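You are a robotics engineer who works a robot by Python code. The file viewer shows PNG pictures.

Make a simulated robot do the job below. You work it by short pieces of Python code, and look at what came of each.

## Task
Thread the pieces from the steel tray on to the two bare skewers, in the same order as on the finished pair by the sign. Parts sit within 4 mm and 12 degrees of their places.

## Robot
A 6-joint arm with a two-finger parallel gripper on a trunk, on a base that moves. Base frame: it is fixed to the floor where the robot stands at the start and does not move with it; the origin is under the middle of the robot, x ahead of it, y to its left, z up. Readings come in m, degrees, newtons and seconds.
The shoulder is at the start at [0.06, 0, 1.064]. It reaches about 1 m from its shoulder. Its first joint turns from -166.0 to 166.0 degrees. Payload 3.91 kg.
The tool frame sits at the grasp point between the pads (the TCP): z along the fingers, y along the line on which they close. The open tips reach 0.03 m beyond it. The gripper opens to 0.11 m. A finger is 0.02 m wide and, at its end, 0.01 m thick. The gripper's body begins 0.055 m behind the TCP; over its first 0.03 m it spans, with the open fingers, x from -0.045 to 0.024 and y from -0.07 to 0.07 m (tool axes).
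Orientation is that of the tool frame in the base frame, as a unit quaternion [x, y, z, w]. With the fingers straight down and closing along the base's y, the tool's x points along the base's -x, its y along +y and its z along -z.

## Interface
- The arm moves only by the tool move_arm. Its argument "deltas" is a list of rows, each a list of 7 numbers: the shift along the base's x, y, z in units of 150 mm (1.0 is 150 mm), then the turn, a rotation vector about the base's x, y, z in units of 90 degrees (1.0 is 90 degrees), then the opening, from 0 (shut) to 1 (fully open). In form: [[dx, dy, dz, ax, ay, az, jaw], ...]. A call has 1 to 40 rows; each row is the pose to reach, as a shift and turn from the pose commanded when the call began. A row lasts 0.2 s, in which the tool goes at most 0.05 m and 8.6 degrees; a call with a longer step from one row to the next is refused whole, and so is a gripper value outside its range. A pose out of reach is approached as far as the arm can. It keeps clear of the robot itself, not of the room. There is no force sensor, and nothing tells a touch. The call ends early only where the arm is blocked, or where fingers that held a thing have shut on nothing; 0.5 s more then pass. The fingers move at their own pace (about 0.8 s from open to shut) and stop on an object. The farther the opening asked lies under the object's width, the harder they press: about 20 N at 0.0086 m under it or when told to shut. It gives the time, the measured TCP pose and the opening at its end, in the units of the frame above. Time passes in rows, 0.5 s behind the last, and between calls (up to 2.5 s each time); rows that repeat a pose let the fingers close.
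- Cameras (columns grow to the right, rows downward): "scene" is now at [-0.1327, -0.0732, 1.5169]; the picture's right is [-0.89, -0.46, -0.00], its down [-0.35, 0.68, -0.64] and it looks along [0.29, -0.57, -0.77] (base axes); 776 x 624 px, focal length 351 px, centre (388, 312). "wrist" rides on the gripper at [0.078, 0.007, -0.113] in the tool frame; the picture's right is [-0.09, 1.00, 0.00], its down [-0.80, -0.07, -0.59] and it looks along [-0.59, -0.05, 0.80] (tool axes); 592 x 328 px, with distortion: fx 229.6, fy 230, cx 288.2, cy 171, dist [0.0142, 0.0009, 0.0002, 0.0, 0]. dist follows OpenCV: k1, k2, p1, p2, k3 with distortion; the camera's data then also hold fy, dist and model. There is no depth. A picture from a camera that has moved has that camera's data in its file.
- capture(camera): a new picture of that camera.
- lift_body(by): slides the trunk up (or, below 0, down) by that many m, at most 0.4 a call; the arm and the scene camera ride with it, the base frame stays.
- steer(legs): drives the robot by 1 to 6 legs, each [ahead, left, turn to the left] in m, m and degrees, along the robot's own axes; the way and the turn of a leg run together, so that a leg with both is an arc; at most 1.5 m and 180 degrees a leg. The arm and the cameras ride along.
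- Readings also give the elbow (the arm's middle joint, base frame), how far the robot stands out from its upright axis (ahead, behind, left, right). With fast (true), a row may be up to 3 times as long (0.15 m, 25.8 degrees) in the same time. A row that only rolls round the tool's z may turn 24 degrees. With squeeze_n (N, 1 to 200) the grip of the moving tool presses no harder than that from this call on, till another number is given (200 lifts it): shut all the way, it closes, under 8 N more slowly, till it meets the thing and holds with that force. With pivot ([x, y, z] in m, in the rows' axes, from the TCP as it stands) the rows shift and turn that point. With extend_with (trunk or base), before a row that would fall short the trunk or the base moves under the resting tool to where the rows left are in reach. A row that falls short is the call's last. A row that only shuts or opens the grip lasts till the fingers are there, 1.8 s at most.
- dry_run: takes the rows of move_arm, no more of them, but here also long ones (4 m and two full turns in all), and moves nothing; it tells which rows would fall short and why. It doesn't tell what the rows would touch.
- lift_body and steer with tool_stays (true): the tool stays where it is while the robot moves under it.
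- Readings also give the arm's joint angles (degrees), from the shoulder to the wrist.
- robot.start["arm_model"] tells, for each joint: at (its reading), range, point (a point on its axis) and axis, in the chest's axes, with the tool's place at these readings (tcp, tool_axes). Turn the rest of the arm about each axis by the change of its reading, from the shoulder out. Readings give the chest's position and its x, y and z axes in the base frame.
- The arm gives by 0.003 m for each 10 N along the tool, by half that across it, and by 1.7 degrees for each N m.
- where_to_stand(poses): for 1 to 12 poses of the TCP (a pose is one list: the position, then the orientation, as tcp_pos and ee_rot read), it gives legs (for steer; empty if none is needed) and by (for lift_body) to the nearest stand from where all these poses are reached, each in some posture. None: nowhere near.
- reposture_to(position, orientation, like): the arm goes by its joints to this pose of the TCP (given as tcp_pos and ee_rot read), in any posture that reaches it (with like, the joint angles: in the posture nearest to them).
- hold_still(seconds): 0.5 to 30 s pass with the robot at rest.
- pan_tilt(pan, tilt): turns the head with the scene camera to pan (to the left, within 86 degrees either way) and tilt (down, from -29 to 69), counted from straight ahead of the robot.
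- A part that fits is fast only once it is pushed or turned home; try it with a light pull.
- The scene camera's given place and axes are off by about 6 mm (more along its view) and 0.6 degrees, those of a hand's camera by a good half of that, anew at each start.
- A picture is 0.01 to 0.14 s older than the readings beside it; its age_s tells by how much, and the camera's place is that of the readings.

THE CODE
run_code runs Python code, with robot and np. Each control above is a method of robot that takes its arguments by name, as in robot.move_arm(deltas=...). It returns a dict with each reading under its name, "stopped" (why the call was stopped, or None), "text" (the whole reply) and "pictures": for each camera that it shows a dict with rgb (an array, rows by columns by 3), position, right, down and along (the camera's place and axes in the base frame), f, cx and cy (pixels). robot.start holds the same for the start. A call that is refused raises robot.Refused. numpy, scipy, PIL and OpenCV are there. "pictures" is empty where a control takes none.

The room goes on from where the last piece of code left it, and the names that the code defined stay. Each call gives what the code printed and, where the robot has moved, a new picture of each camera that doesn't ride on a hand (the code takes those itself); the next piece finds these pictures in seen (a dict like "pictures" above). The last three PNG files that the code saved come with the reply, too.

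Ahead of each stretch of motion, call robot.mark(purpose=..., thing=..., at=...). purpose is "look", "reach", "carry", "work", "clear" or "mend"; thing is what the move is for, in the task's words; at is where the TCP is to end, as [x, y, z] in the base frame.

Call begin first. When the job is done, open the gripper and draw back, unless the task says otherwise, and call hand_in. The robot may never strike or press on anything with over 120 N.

Request:
begin()

```text
The code runs in /workdir/runs/start0.
t: 0.0
tcp_pos: [0.3061, -0.3129, 1.0651]
ee_rot: [0.0, 1.0, 0.0, 0.001]
grip_width: 0.1102
joint angles: [42.3, 20.0, 0.0, 98.4, 0.0, 61.6, -42.3]
elbow: [0.1374, -0.0684, 1.4875]
trunk travel left (down, up): [-0.479, 0.061]
robot x, y, heading: [0.0007, -0.0026, 0.1]
stands out: [0.408, 0.28, 0.28, 0.384]
chest position: [-0.0005, -0.0013, 1.0641]
chest axes: [[1.0, 0.0, -0.0003], [0.0, 1.0, 0.0009], [0.0003, -0.0009, 1.0]]
head pan, tilt: [-62.9, 50.0]
at 0 s; pictures: scene
```

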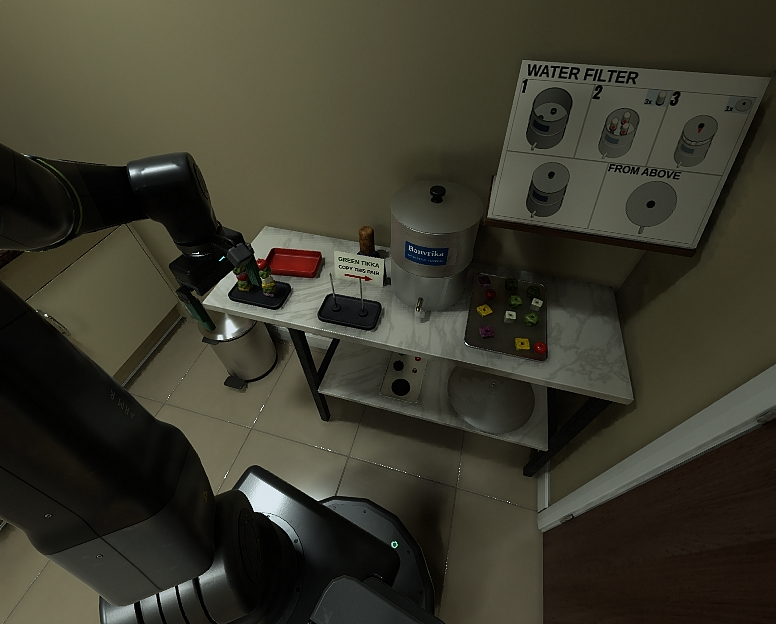

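```python
from PIL import Image
import cv2, json
print({k:v for k,v in robot.start.items() if k not in('pictures','text')})
s=robot.capture(camera='scene'); w=robot.capture(camera='wrist')
S0=s['pictures']['scene']; W0=w['pictures']['wrist']
print({k:v for k,v in S0.items() if k!='rgb'}); print({k:v for k,v in W0.items() if k!='rgb'})
def crop(p,box,sc,name,gain=1.0,gamma=1.0):
    im=p['rgb'] if isinstance(p,dict) else p
    a=im[box[1]:box[3],box[0]:box[2]].astype(np.float32)/255
    a=np.clip((a*gain)**gamma,0,1)*255
    a=cv2.resize(a.astype(np.uint8),None,fx=sc,fy=sc,interpolation=cv2.INTER_CUBIC)
    Image.fromarray(a).save(name)
crop(S0,(200,210,420,350),6,'a.png',1.3,0.8)
crop(S0,(440,250,580,380),8,'b.png',1.3,0.8)
crop(W0,(0,0,592,328),2,'c.png',1.0,0.8)
```

```text
{'stopped': None, 't': 0.0, 'tcp_pos': [0.3061, -0.3129, 1.0651], 'ee_rot': [0.0, 1.0, 0.0, 0.001], 'grip_width': 0.1102, 'joint angles': [42.3, 20.0, 0.0, 98.4, 0.0, 61.6, -42.3], 'elbow': [0.1374, -0.0684, 1.4875], 'trunk travel left (down, up)': [-0.479, 0.061], 'robot x, y, heading': [0.0007, -0.0026, 0.1], 'stands out': [0.408, 0.28, 0.28, 0.384], 'chest position': [-0.0005, -0.0013, 1.0641], 'chest axes': [[1.0, 0.0, -0.0003], [0.0, 1.0, 0.0009], [0.0003, -0.0009, 1.0]], 'head pan, tilt': [-62.9, 50.0], 'arm_model': {'at': [42.31, 20.0, 0.0, 98.4, -0.01, 61.6, -42.31], 'range': [[-164.0, 164.0], [-84.0, 118.0], [0.0, 0.0], [2.0, 152.0], [-164.0, 164.0], [-115.0, 115.0], [-172.0, 172.0]], 'point': [[0.0597, 0.0008, -0.1799], [0.0597, 0.0009, 0.0001], [0.0923, -0.0287, 0.1214], [0.1336, -0.0661, 0.4214], [0.191, -0.1184, 0.3227], [0.3064, -0.3116, 0.2064], [0.3064, -0.3116, 0.1364]], 'axis': [[0.0003, -0.0009, -1.0], [0.6732, 0.7395, -0.0005], [0.0, 0.0, 0.0], [0.6732, 0.7395, -0.0005], [0.6506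, -0.5926, -0.4749], [0.6731, 0.7395, -0.0005], [0.0002, -0.0009, -1.0]], 'slides': [False, False, False, False, False, False, False], 'tcp': [0.3065, -0.3117, 0.0014], 'tool_axes': [[-1.0, -0.0001, -0.0002], [-0.0001, 1.0, -0.0009], [0.0002, -0.0009, -1.0]]}}
{'position': array([-0.1327, -0.0732,  1.5169]), 'right': array([-8.90e-01, -4.56e-01, -1.00e-04]), 'down': array([-0.3494,  0.6823, -0.6422]), 'along': array([ 0.2929, -0.5715, -0.7666]), 'f': 351.2, 'cx': 388.0, 'cy': 312.0, 'age_s': 0.037}
{'position': array([ 0.2298, -0.3075,  1.1789]), 'right': array([0.0885, 0.996 , 0.0014]), 'down': array([ 0.801 , -0.0721,  0.5943]), 'along': array([ 0.5921, -0.0515, -0.8043]), 'f': 229.6, 'cx': 288.2, 'cy': 171.0, 'fy': 230.0, 'dist': array([0.0142, 0.0009, 0.0002, 0.    , 0.    ]), 'model': 'radial', 'age_s': 0.036}
at 0 s; pictures: a.png, b.png, c.png
```

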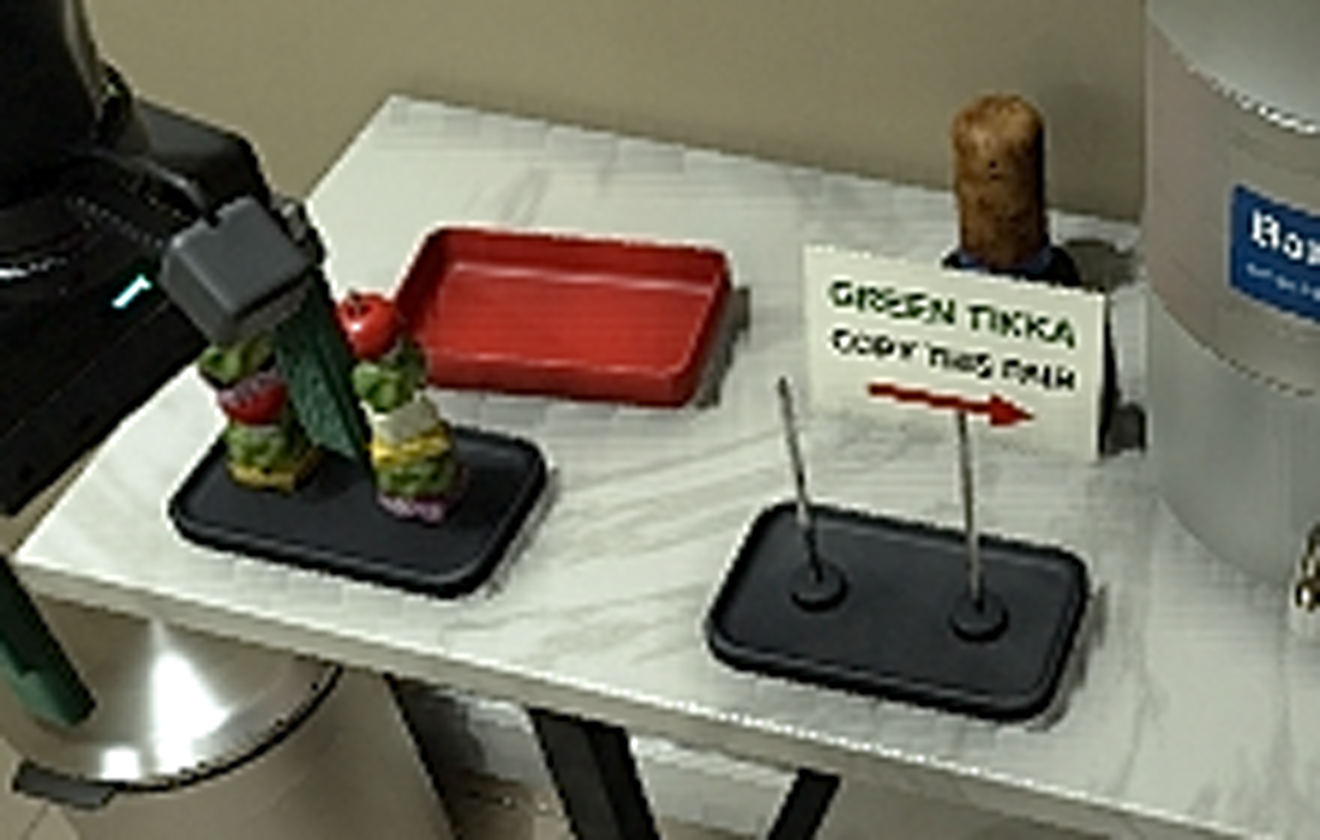

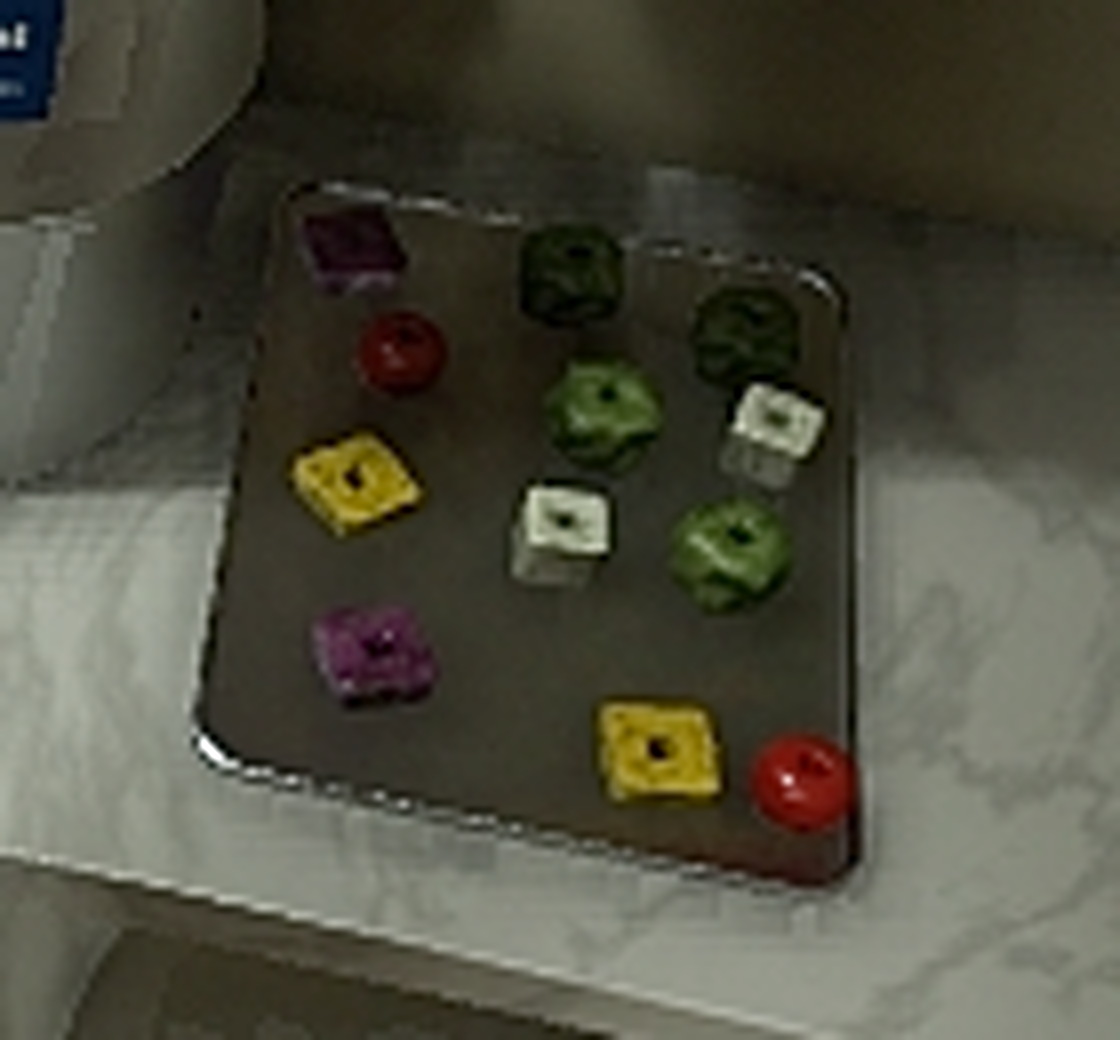

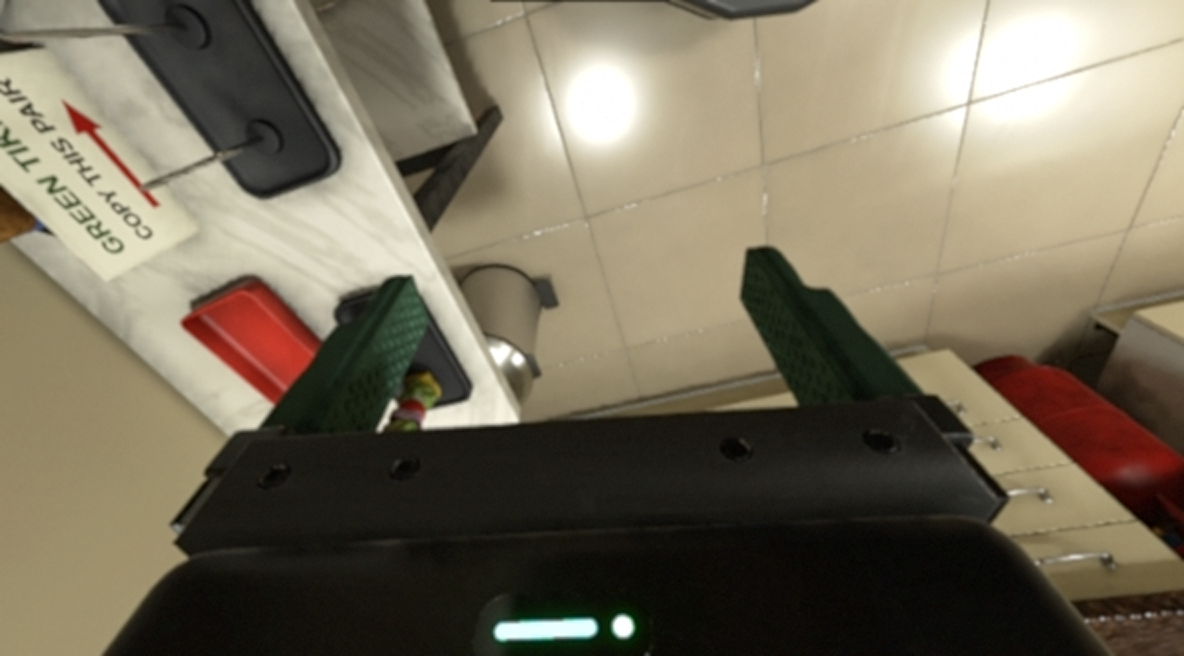

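```python
from scipy.spatial.transform import Rotation as Rot, Slerp
np.set_printoptions(precision=4,suppress=True,linewidth=150)
def ray(p,u,v):
    if 'dist' in p:
        K=np.array([[p['f'],0,p['cx']],[0,p['fy'],p['cy']],[0,0,1]])
        x,y=cv2.undistortPoints(np.array([[[u,v]]],float),K,np.array(p['dist']))[0,0]
    else:
        x,y=(u-p['cx'])/p['f'],(v-p['cy'])/p['f']
    d=np.array(p['along'])+x*np.array(p['right'])+y*np.array(p['down'])
    return np.array(p['position'],float),d/np.linalg.norm(d)
def proj(p,X):
    X=np.atleast_2d(X)-np.array(p['position'])
    z=X@np.array(p['along']); x=X@np.array(p['right'])/z; y=X@np.array(p['down'])/z
    if 'dist' in p:
        k1,k2,p1,p2,k3=p['dist']; r2=x*x+y*y; g=1+k1*r2+k2*r2*r2+k3*r2**3
        x,y=x*g+2*p1*x*y+p2*(r2+2*x*x), y*g+p1*(r2+2*y*y)+2*p2*x*y
        return np.c_[p['cx']+p['f']*x,p['cy']+p['fy']*y]
    return np.c_[p['cx']+p['f']*x,p['cy']+p['f']*y]
def tri(obs):
    A=np.zeros((3,3));b=np.zeros(3);R=[]
    for p,u,v in obs:
        o,d=ray(p,u,v);M=np.eye(3)-np.outer(d,d);A+=M;b+=M@o;R.append((o,M))
    X=np.linalg.solve(A,b)
    return X,[round(float(np.linalg.norm(M@(X-o))),4) for o,M in R]
def onz(p,u,v,z):
    o,d=ray(p,u,v);return o+d*(z-o[2])/d[2]
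print('baseL',tri([(S0,200+819/6-.5,210+582/6-.5),(W0,131,67.5)]))
print('baseR',tri([(S0,200+978/6-.5,210+610/6-.5),(W0,93,12)]))
print('tipL',tri([(S0,200+783/6-.5,210+378/6-.5),(W0,70,94.5)]))
print('arrow tip',tri([(S0,200+1035/6-.5,210+415/6-.5),(W0,31,50)]))
print('sign TL',tri([(S0,200+803/6-.5,210+245/6-.5),(W0,54,140)]))
crop(S0,(180,150,660,450),3,'a.png',1.3,0.7)
```

```text
baseL (array([ 0.299 , -0.5864,  0.7561]), [0.0037, 0.0037])
baseR (array([ 0.2205, -0.6017,  0.7605]), [0.0044, 0.0044])
tipL (array([ 0.3033, -0.5937,  0.8833]), [0.0018, 0.0018])
arrow tip (array([ 0.2623, -0.7351,  0.7533]), [0.0032, 0.0032])
sign TL (array([ 0.3925, -0.7343,  0.8183]), [0.0014, 0.0014])
at 0 s; pictures: a.png
```

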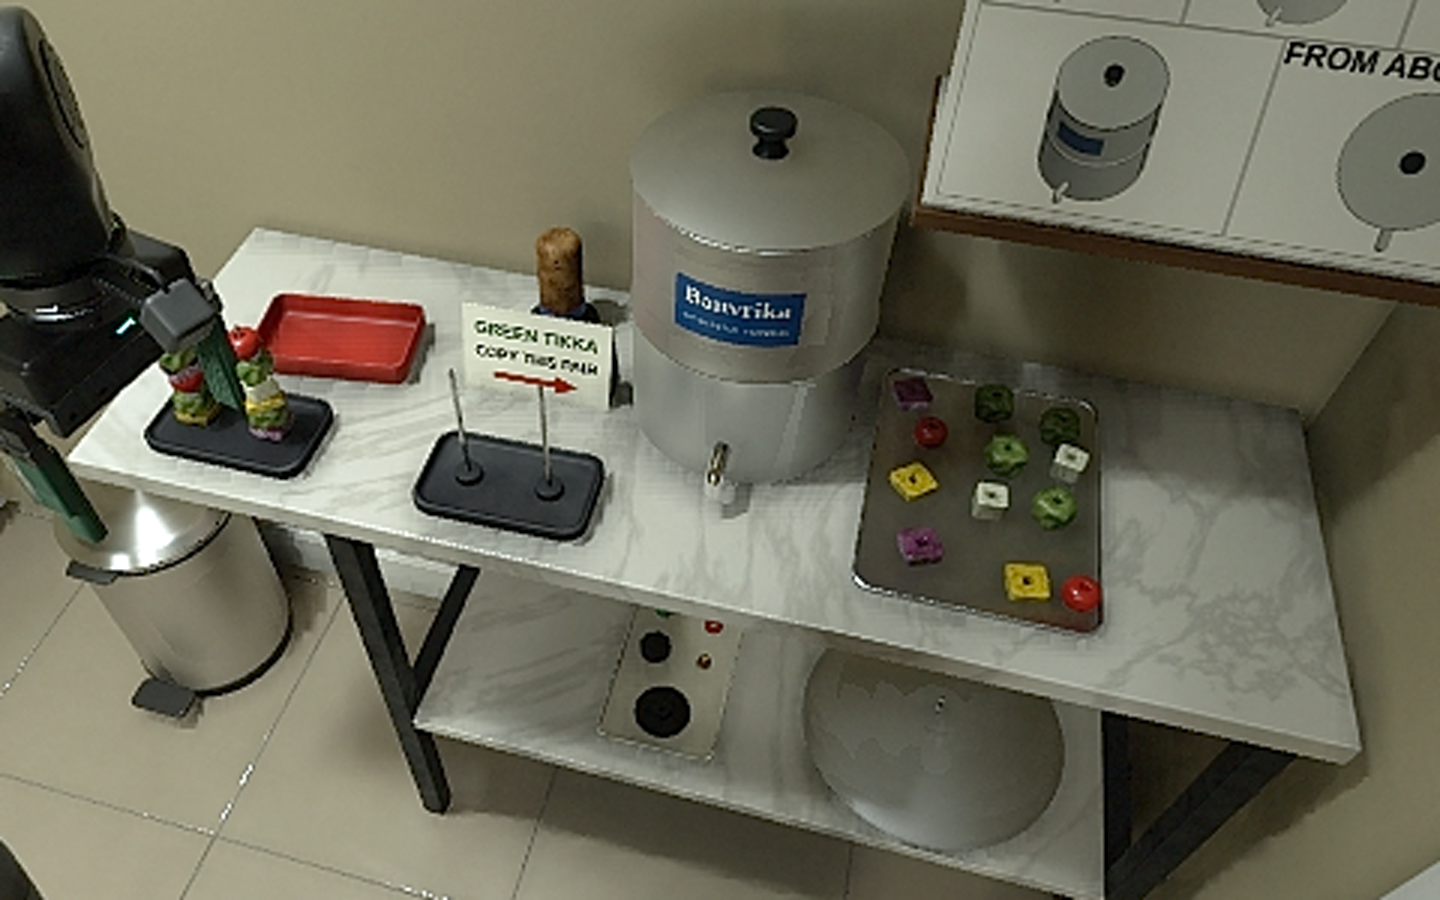

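```python
ZT=0.742
def A3(x,y): return (180+x/3-.33,150+y/3-.33)
for n,xy in dict(tFL=(68,460),tBL=(257,229),tFR=(1360,748),tBR=(1303,410),trFL=(853,588),trFR=(1103,634),trBL=(890,367),trBR=(1100,400),refL=(195,420),refR=(268,432),filtfront=(750,485),filtL=(635,410),filtR=(870,400)).items():
    print(n,onz(S0,*A3(*xy),ZT))
def B8(x,y): return (440+x/8-.44,250+y/8-.44)
P0=dict(on_b=((354,240),.015),tom_b=((403,330),.03),ye_b=((355,480),.012),on_f=((378,645),.015),gr_b1=((578,252),.03),gr_b2=((750,315),.03),gr_m=((607,393),.03),gr_f=((740,533),.03),pa_b=((778,418),.025),pa_f=((565,519),.025),ye_f=((657,748),.012),tom_f=((812,765),.03))
for n,(xy,h) in P0.items(): print(n,onz(S0,*B8(*xy),ZT+.003+h))
# top-down ortho
def ortho(p,z,x0,x1,y0,y1,res,name,gamma=0.7,gain=1.2):
    xs=np.arange(x1,x0,-res); ys=np.arange(y0,y1,res)
    X,Y=np.meshgrid(xs,ys); P=np.c_[X.ravel(),Y.ravel(),np.full(X.size,z)]
    uv=proj(p,P).astype(np.float32).reshape(*X.shape,2)
    im=cv2.remap(p['rgb'],uv[...,0],uv[...,1],cv2.INTER_CUBIC)
    im=(np.clip((im/255*gain)**gamma,0,1)*255).astype(np.uint8)
    if name: Image.fromarray(im).save(name)
    return im
ortho(S0,ZT,-0.7,0.8,-1.2,-0.3,0.001,'a.png')
ortho(S0,0,-1.0,1.2,-1.4,0.2,0.002,'b.png')
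```

```text
tFL [ 0.6652 -0.4326  0.742 ]
tBL [ 0.7439 -0.8099  0.742 ]
tFR [-0.4797 -0.6764  0.742 ]
tBR [-0.4065 -1.0581  0.742 ]
trFL [-0.0702 -0.6391  0.742 ]
trFR [-0.2772 -0.6915  0.742 ]
trBL [-0.0111 -0.9268  0.742 ]
trBR [-0.219  -0.9782  0.742 ]
refL [ 0.5916 -0.531   0.742 ]
refR [ 0.515  -0.5516  0.742 ]
filtfront [ 0.0576 -0.7079  0.742 ]
filtL [ 0.2011 -0.7469  0.742 ]
filtR [-0.0081 -0.8701  0.742 ]
on_b [-0.0445 -0.8853  0.76  ]
tom_b [-0.076  -0.8326  0.775 ]
ye_b [-0.0806 -0.7719  0.757 ]
on_f [-0.1096 -0.702   0.76  ]
gr_b1 [-0.1223 -0.9011  0.775 ]
gr_b2 [-0.1864 -0.8976  0.775 ]
gr_m [-0.1495 -0.8356  0.775 ]
gr_f [-0.2058 -0.7922  0.775 ]
pa_b [-0.2067 -0.8565  0.77  ]
pa_f [-0.1513 -0.7759  0.77  ]
ye_f [-0.2036 -0.7051  0.757 ]
tom_f [-0.2475 -0.7061  0.775 ]
at 0 s; pictures: a.png, b.png
```

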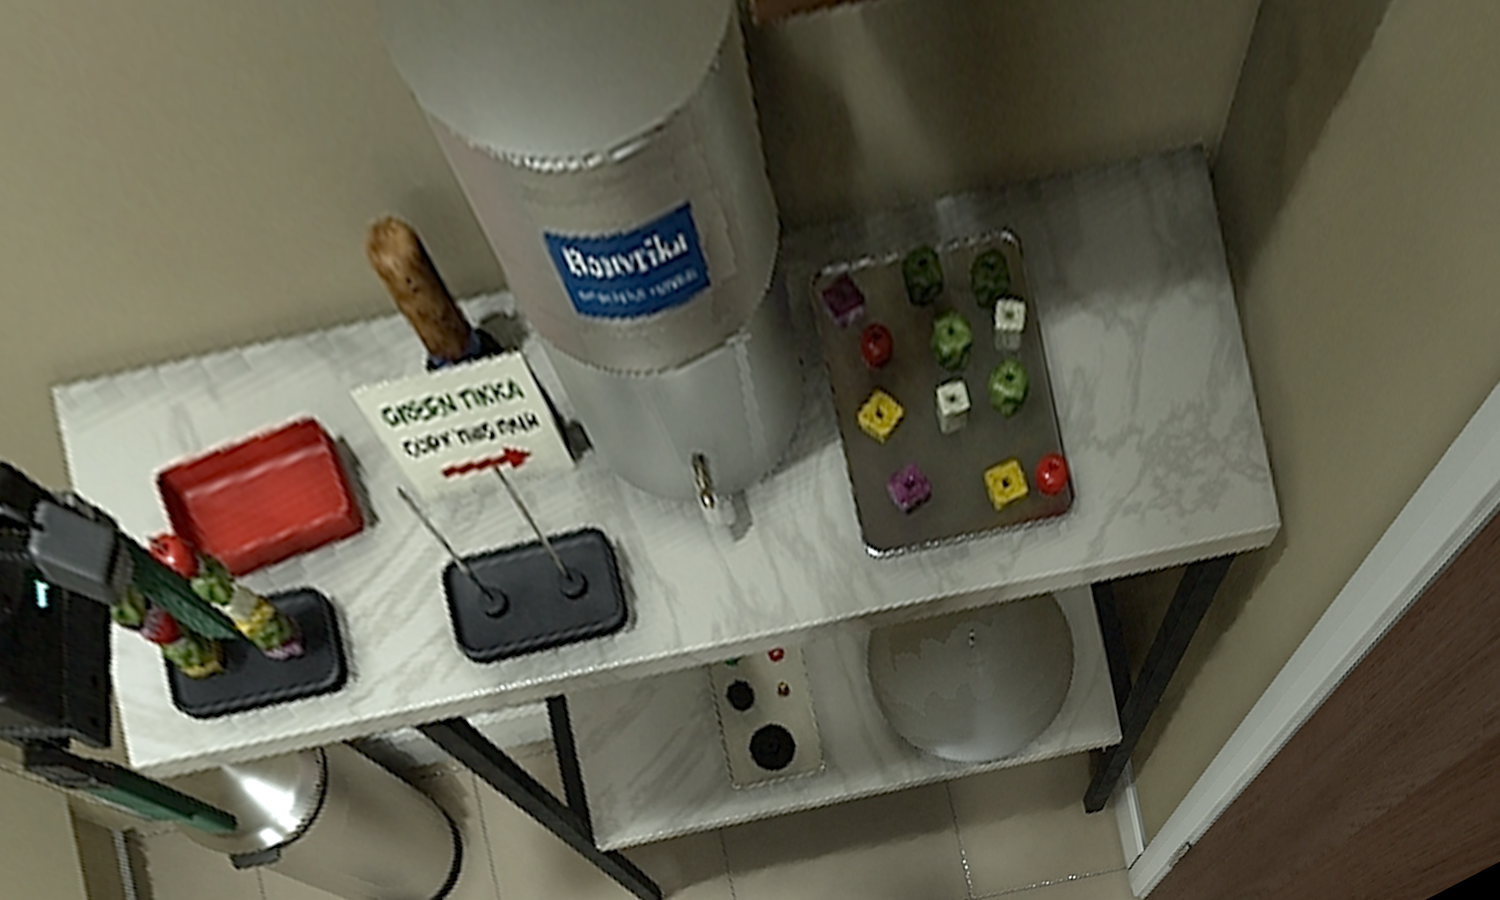

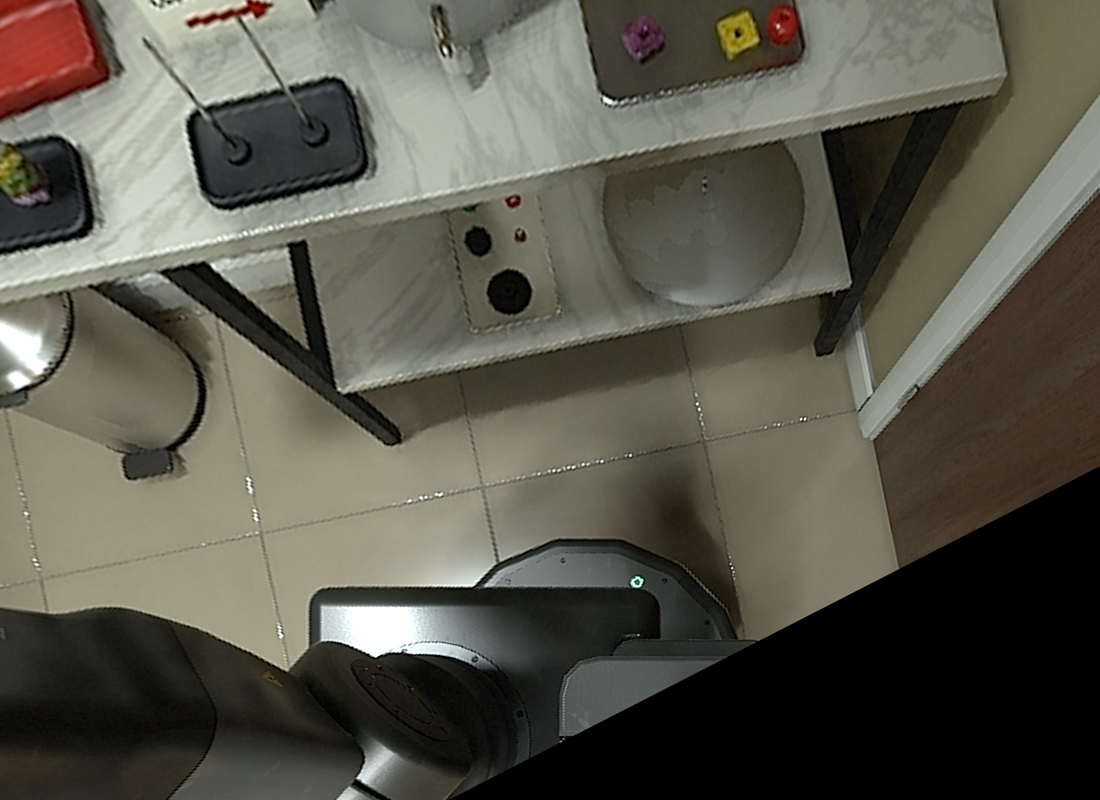

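```python
crop(S0,(470,40,776,300),4,'a.png',1.4,0.6)
crop(S0,(370,160,510,330),7,'b.png',1.4,0.7)
ang=np.radians(12.0); U=np.array([np.cos(ang),np.sin(ang),0]); N=np.array([np.sin(ang),-np.cos(ang),0]); Z=np.array([0,0,1.])
def un(X): return np.array([X@U,X@N,X[2]])
def onn(p,u,v,n):
    o,d=ray(p,u,v);return o+d*(n-o@N)/(d@N)
for n in (0.96,0.93,0.9):
    print(n,[un(onn(S0,*c,n)) for c in [(521,60),(770,77)]])
for n in (0.9,0.85,0.8,0.75):
    print(n,[un(onn(S0,*c,n)) for c in [(487,218),(708,246)]])
AM=robot.start['arm_model']
```

```text
0.96 [array([-0.1849,  0.96  ,  1.2927]), array([-0.6352,  0.96  ,  1.2963])]
0.93 [array([-0.1836,  0.93  ,  1.3001]), array([-0.6191,  0.93  ,  1.3035])]
0.9 [array([-0.1823,  0.9   ,  1.3074]), array([-0.6031,  0.9   ,  1.3107])]
0.9 [array([-0.1939,  0.9   ,  0.9459]), array([-0.7241,  0.9   ,  0.9621])]
0.85 [array([-0.1911,  0.85  ,  0.9792]), array([-0.6903,  0.85  ,  0.9945])]
0.8 [array([-0.1882,  0.8   ,  1.0126]), array([-0.6565,  0.8   ,  1.027 ])]
0.75 [array([-0.1854,  0.75  ,  1.0459]), array([-0.6226,  0.75  ,  1.0594])]
at 0 s; pictures: a.png, b.png
```

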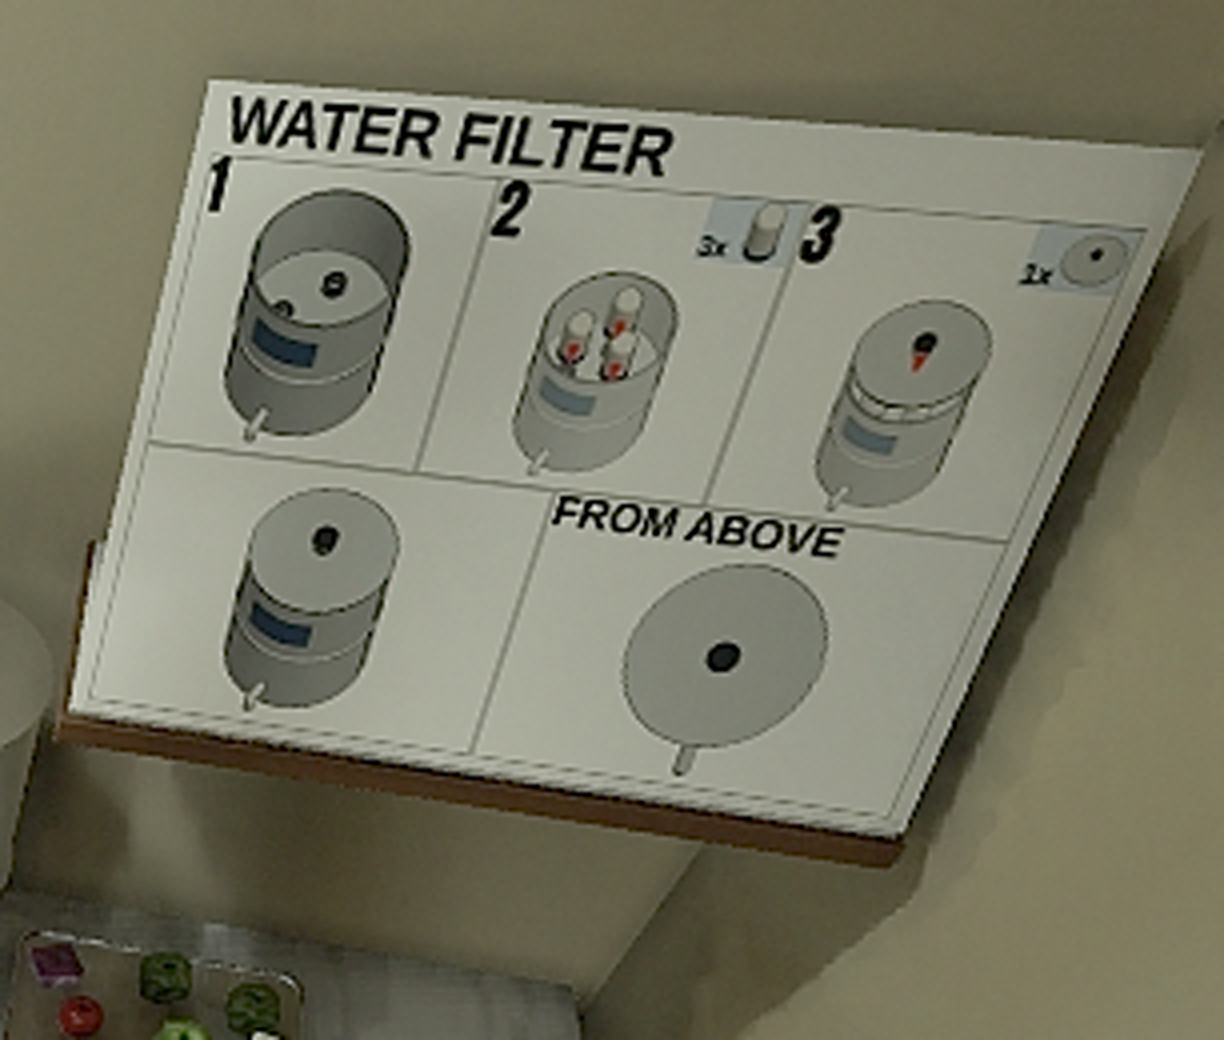

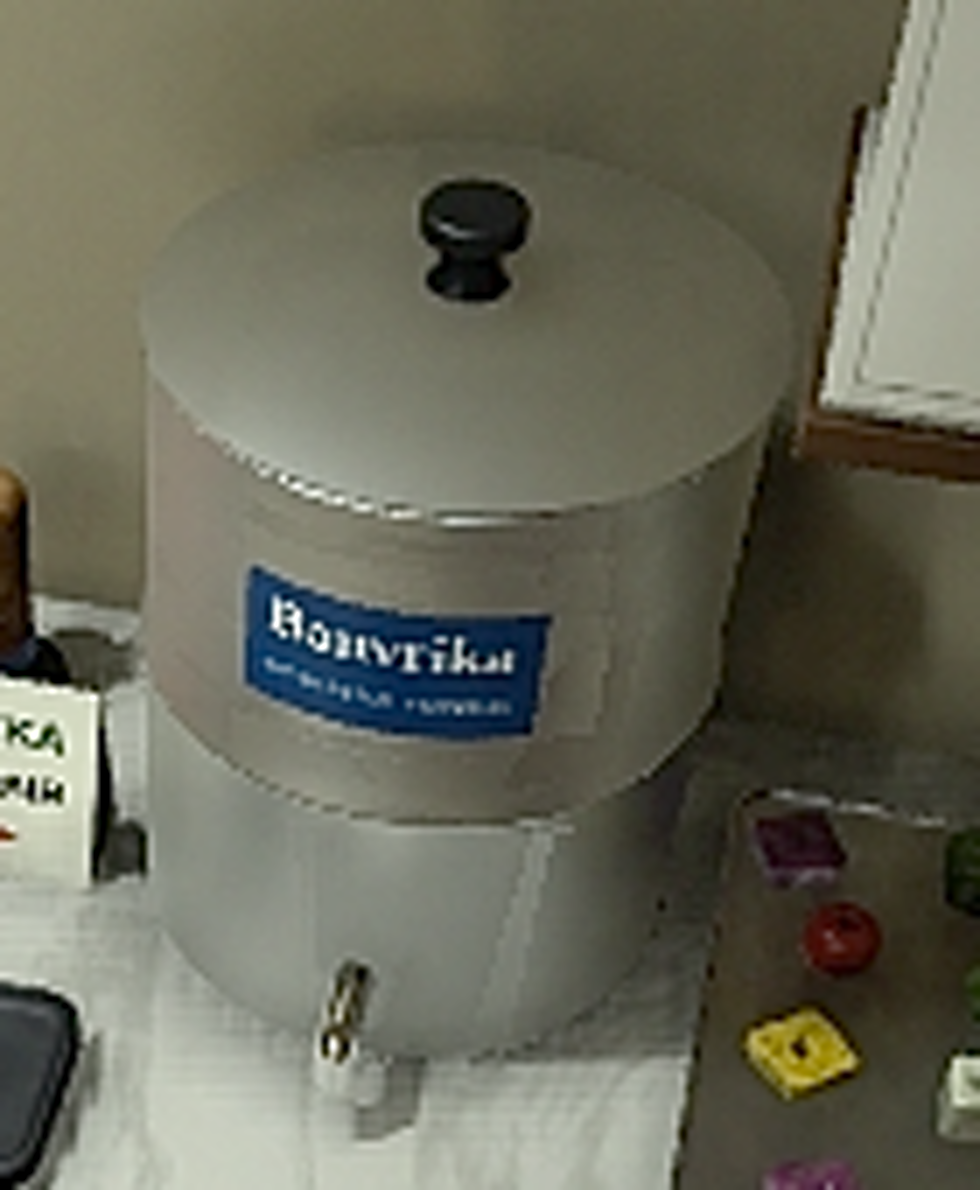

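```python
JI=[0,1,3,4,5,6]
q0=np.array(AM['at']); PT=np.array(AM['point']); AX=np.array(AM['axis']); RNG=np.array(AM['range'])
R0=np.array(AM['tool_axes']).T; R0=Rot.from_matrix(R0).as_matrix()
def rv(v):
    t=np.linalg.norm(v)
    if t<1e-12: return np.eye(3)
    k=v/t;K=np.array([[0,-k[2],k[1]],[k[2],0,-k[0]],[-k[1],k[0],0]]);return np.eye(3)+np.sin(t)*K+(1-np.cos(t))*K@K
AXn=[a/np.linalg.norm(a) if np.linalg.norm(a)>0 else a for a in AX]
def fk(q,ch):
    R=ch[1].copy();t=ch[0].copy();pts={};axs={};Ts={}
    for j in JI:
        pts[j]=R@PT[j]+t;axs[j]=R@AXn[j]
        Rj=rv(AXn[j]*np.radians(q[j]-q0[j]))
        t=R@(PT[j]-Rj@PT[j])+t;R=R@Rj;Ts[j]=(R,t)
    return R@np.array(AM['tcp'])+t,R@R0,pts,axs,Ts
def chest(r): return (np.array(r['chest position'],float),Rot.from_matrix(np.array(r['chest axes']).T).as_matrix())
def ik(p,Rt,ch,qi,it=60):
    q=np.array(qi,float)
    for _ in range(it):
        x,R,pts,axs,_=fk(q,ch)
        e=np.r_[p-x,0.3*Rot.from_matrix(Rt@R.T).as_rotvec()]
        if np.linalg.norm(e)<1e-5:break
        J=np.array([np.r_[np.cross(axs[j],x-pts[j]),0.3*axs[j]] for j in JI]).T
        dq=J.T@np.linalg.solve(J@J.T+1e-5*np.eye(6),e)
        m=np.abs(dq).max()
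        if m>0.3:dq*=0.3/m
        q[JI]+=np.degrees(dq)
    return q,np.linalg.norm(e)
ch0=chest(robot.start)
x,R,pts,axs,Ts=fk(q0,ch0)
def overlay(p,box,sc,name,points=(),lines=(),gain=1.3,gamma=0.7,circles=()):
    a=p['rgb'][box[1]:box[3],box[0]:box[2]].astype(np.float32)/255
    a=(np.clip((a*gain)**gamma,0,1)*255).astype(np.uint8)
    a=cv2.resize(a,None,fx=sc,fy=sc,interpolation=cv2.INTER_CUBIC)
    f=lambda X:((proj(p,X)-np.array(box[:2])+.5)*sc-.5)
    for X in points:
        u=f(X)[0];cv2.drawMarker(a,(int(round(u[0])),int(round(u[1]))),(0,255,255),cv2.MARKER_CROSS,11,1)
    for L in lines:
        cv2.polylines(a,[np.round(f(np.array(L))).astype(np.int32)],False,(255,0,255),1,cv2.LINE_AA)
    for X,r in circles:
        u=f(X)[0];z=(X-p['position'])@p['along'];cv2.circle(a,(int(u[0]),int(u[1])),int(r/z*p['f']*sc),(255,255,0),1)
    Image.fromarray(a).save(name)
def boxl(T,R,lo,hi):
    c=lambda i,j,k:T+R@np.array([(lo,hi)[i][0],(lo,hi)[j][1],(lo,hi)[k][2]])
    return [[c(0,0,k),c(1,0,k),c(1,1,k),c(0,1,k),c(0,0,k)] for k in(0,1)]+[[c(i,j,0),c(i,j,1)] for i in(0,1) for j in(0,1)]
overlay(S0,(0,120,300,350),5,'a.png',points=[x,pts[5],pts[6],W0['position'],pts[5]+axs[5]*0.065],lines=boxl(x,R,(-.045,-.07,-.085),(.024,.07,-.055))+[[pts[4],pts[4]+axs[4]*0.245]],gain=2.5,gamma=0.55,circles=[(pts[5],0.04),(pts[5]+axs[5]*0.065,0.04)])
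crop(S0,(140,180,280,350),8,'b.png',3,0.55)
print(un(onn(S0,493,175.5,0.96)),un(onn(S0,493,175.5,0.95)))
for z in (1.0,1.02,1.04): print(un(onz(S0,484.5,218,z)),un(onz(S0,695.5,249,z)))
```

```text
[-0.1852  0.96    1.0364] [-0.1848  0.95    1.0416]
[-0.1833  0.8173  1.    ] [-0.6542  0.8225  1.    ]
[-0.1818  0.7873  1.02  ] [-0.6345  0.7924  1.02  ]
[-0.1804  0.7574  1.04  ] [-0.6148  0.7623  1.04  ]
at 0 s; pictures: a.png, b.png
```

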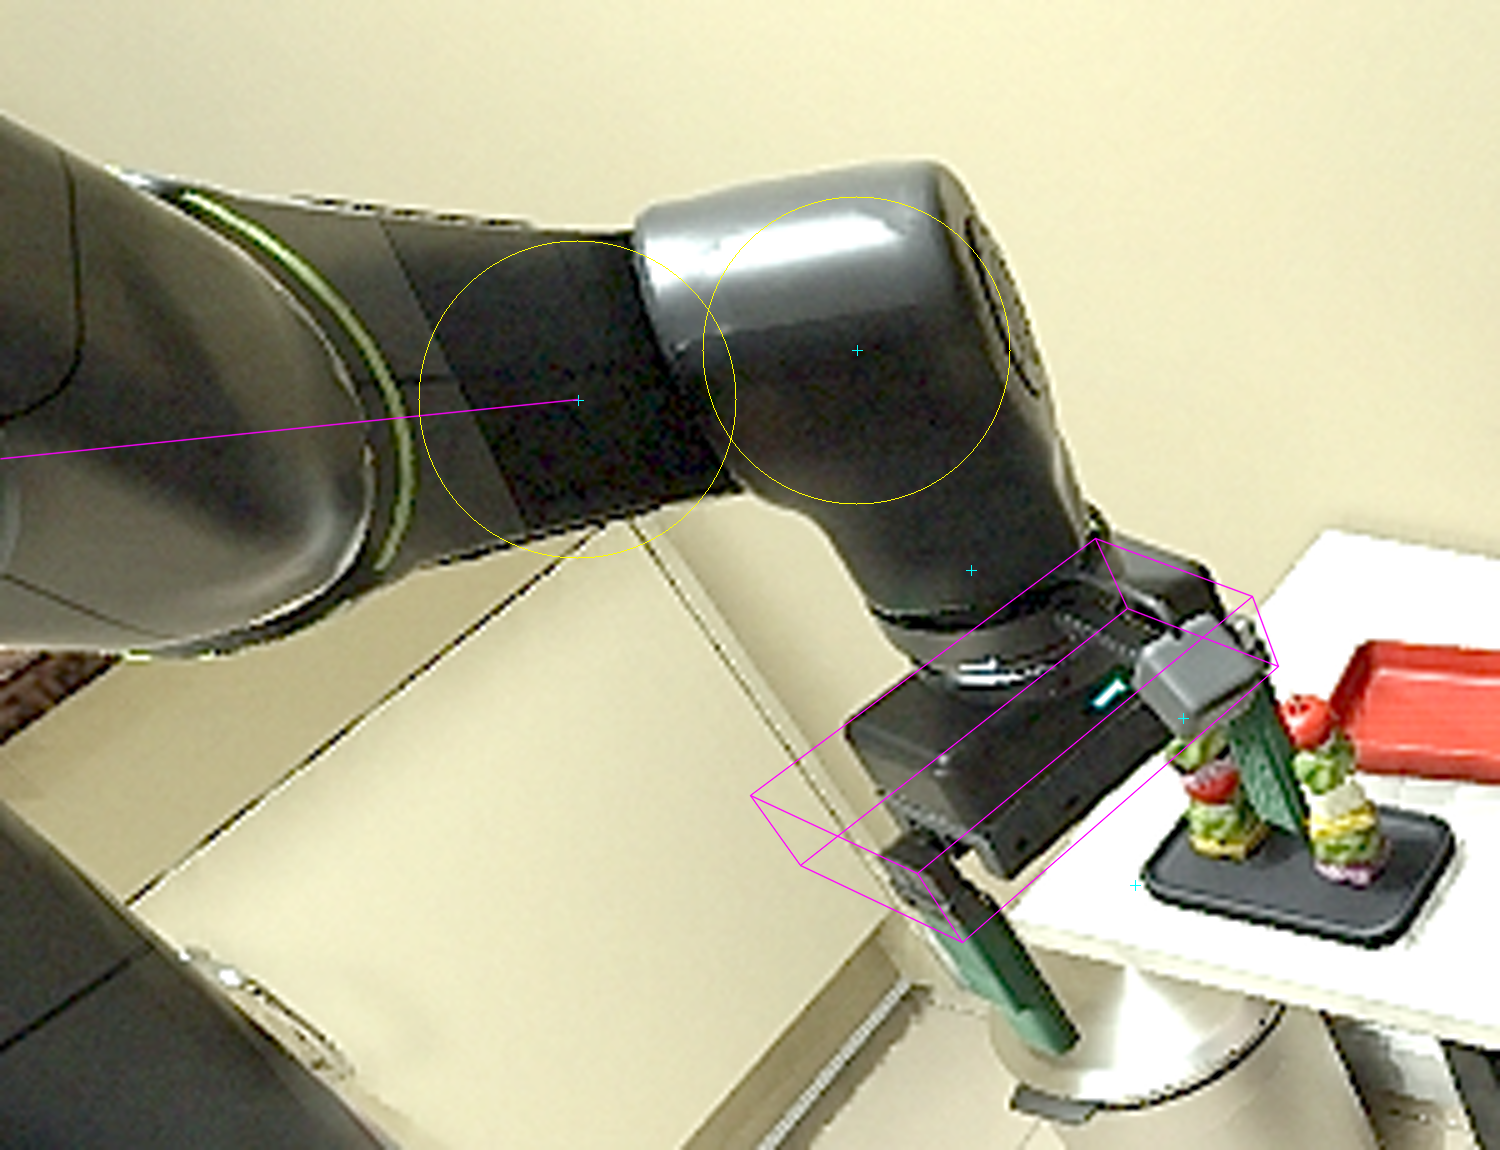

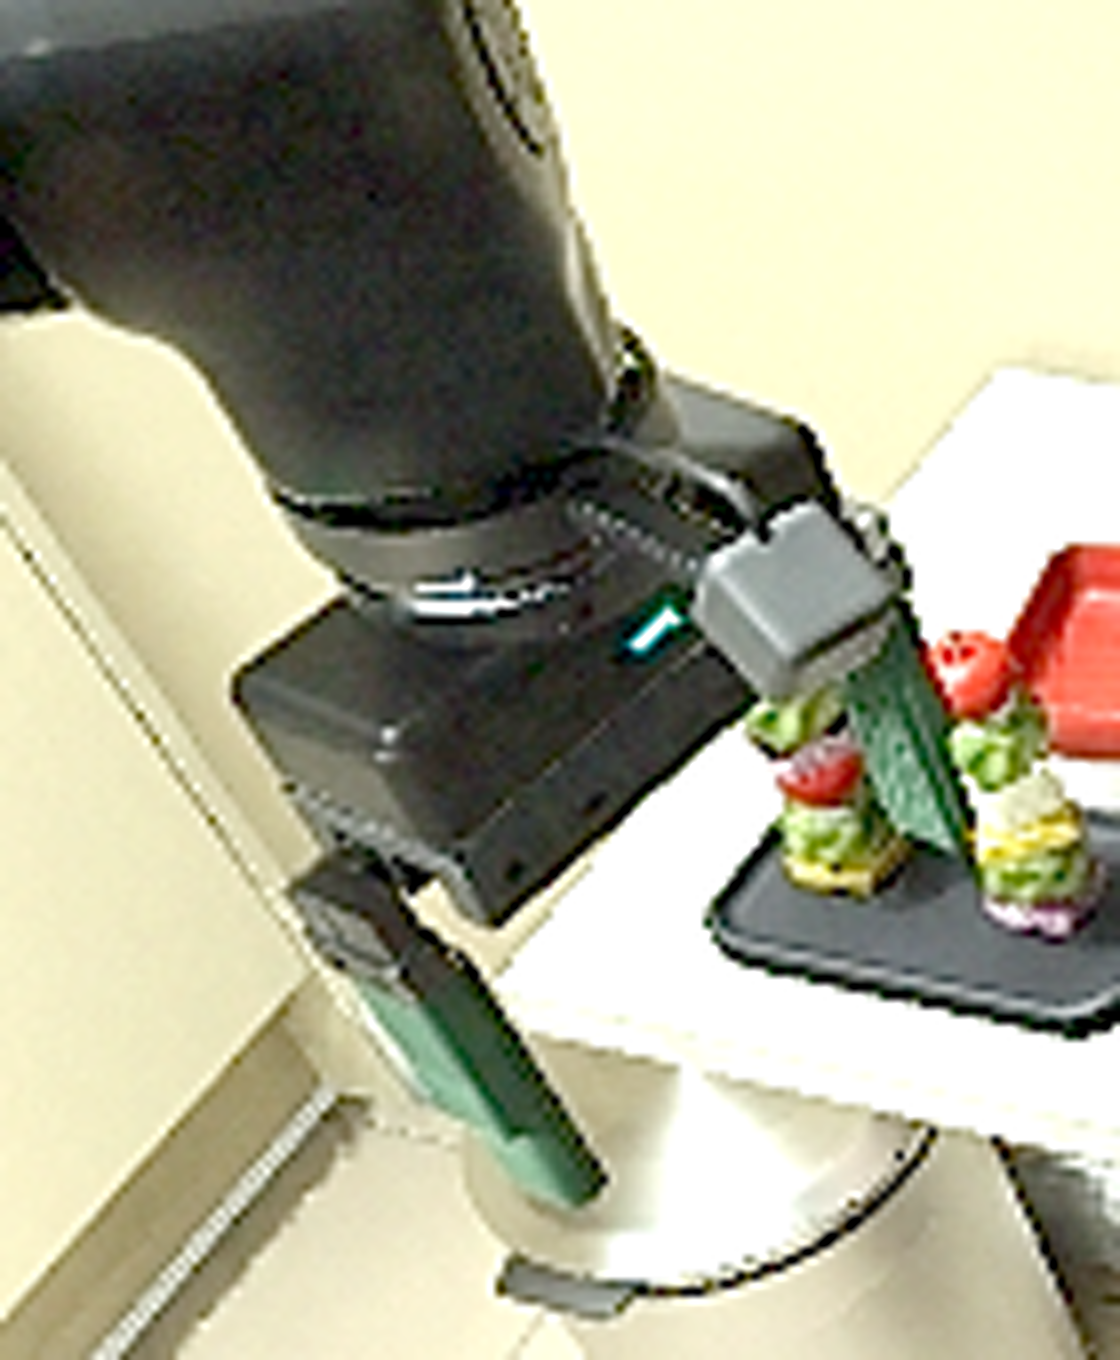

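```python
def W(u,n,z): return u*U+n*N+z*Z
def orthoT(p,z,u0,u1,n0,n1,res,name,gamma=0.7,gain=1.2,grid=0.05):
    us=np.arange(u1,u0,-res); ns=np.arange(n1,n0,-res)
    A,B=np.meshgrid(us,ns); P=A.ravel()[:,None]*U+B.ravel()[:,None]*N+z*Z
    uv=proj(p,P).astype(np.float32).reshape(*A.shape,2)
    im=cv2.remap(p['rgb'],uv[...,0],uv[...,1],cv2.INTER_CUBIC)
    im=(np.clip((im/255*gain)**gamma,0,1)*255).astype(np.uint8)
    if grid:
        for g in np.arange(np.ceil(u0/grid)*grid,u1,grid):
            c=int((u1-g)/res);cv2.line(im,(c,0),(c,12),(0,255,255),1);cv2.putText(im,'%.2f'%g,(c-15,24),0,0.4,(0,255,255),1)
        for g in np.arange(np.ceil(n0/grid)*grid,n1,grid):
            c=int((n1-g)/res);cv2.line(im,(0,c),(12,c),(0,255,255),1);cv2.putText(im,'%.2f'%g,(14,c+4),0,0.4,(0,255,255),1)
    if name: Image.fromarray(im).save(name)
    return im
def avg(cam,k=6):
    ps=[robot.capture(camera=cam)['pictures'][cam] for _ in range(k)]
    p=dict(ps[0]);p['rgb']=np.mean([q['rgb'].astype(float) for q in ps],0).round().astype(np.uint8)
    return p,ps
S0b,ps=avg('scene',3)
print([np.abs(q['rgb'].astype(float)-S0['rgb']).mean() for q in ps])
orthoT(S0,ZT+.02,-0.45,-0.1,0.58,0.95,0.0004,'a.png',0.6,1.5)
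orthoT(S0,ZT,-0.3,0.6,0.53,0.98,0.0006,'b.png',0.7,1.3)
for n,(xy,h) in P0.items(): print(n,un(onz(S0,*B8(*xy),ZT+.003+h)))
print(robot.capture(camera='wrist')['text'])
```

```text
[np.float64(0.7938564245748524), np.float64(0.7942446746409375), np.float64(0.7938226936293946)]
on_b [-0.2276  0.8567  0.76  ]
tom_b [-0.2474  0.7986  0.775 ]
ye_b [-0.2394  0.7383  0.757 ]
on_f [-0.2532  0.6638  0.76  ]
gr_b1 [-0.307  0.856  0.775]
gr_b2 [-0.3689  0.8392  0.775 ]
gr_m [-0.32    0.7863  0.775 ]
gr_f [-0.3661  0.7321  0.775 ]
pa_b [-0.3802  0.7949  0.77  ]
pa_f [-0.3093  0.7275  0.77  ]
ye_f [-0.3457  0.6474  0.757 ]
tom_f [-0.3889  0.6392  0.775 ]
taken
at 0 s; pictures: a.png, b.png
```

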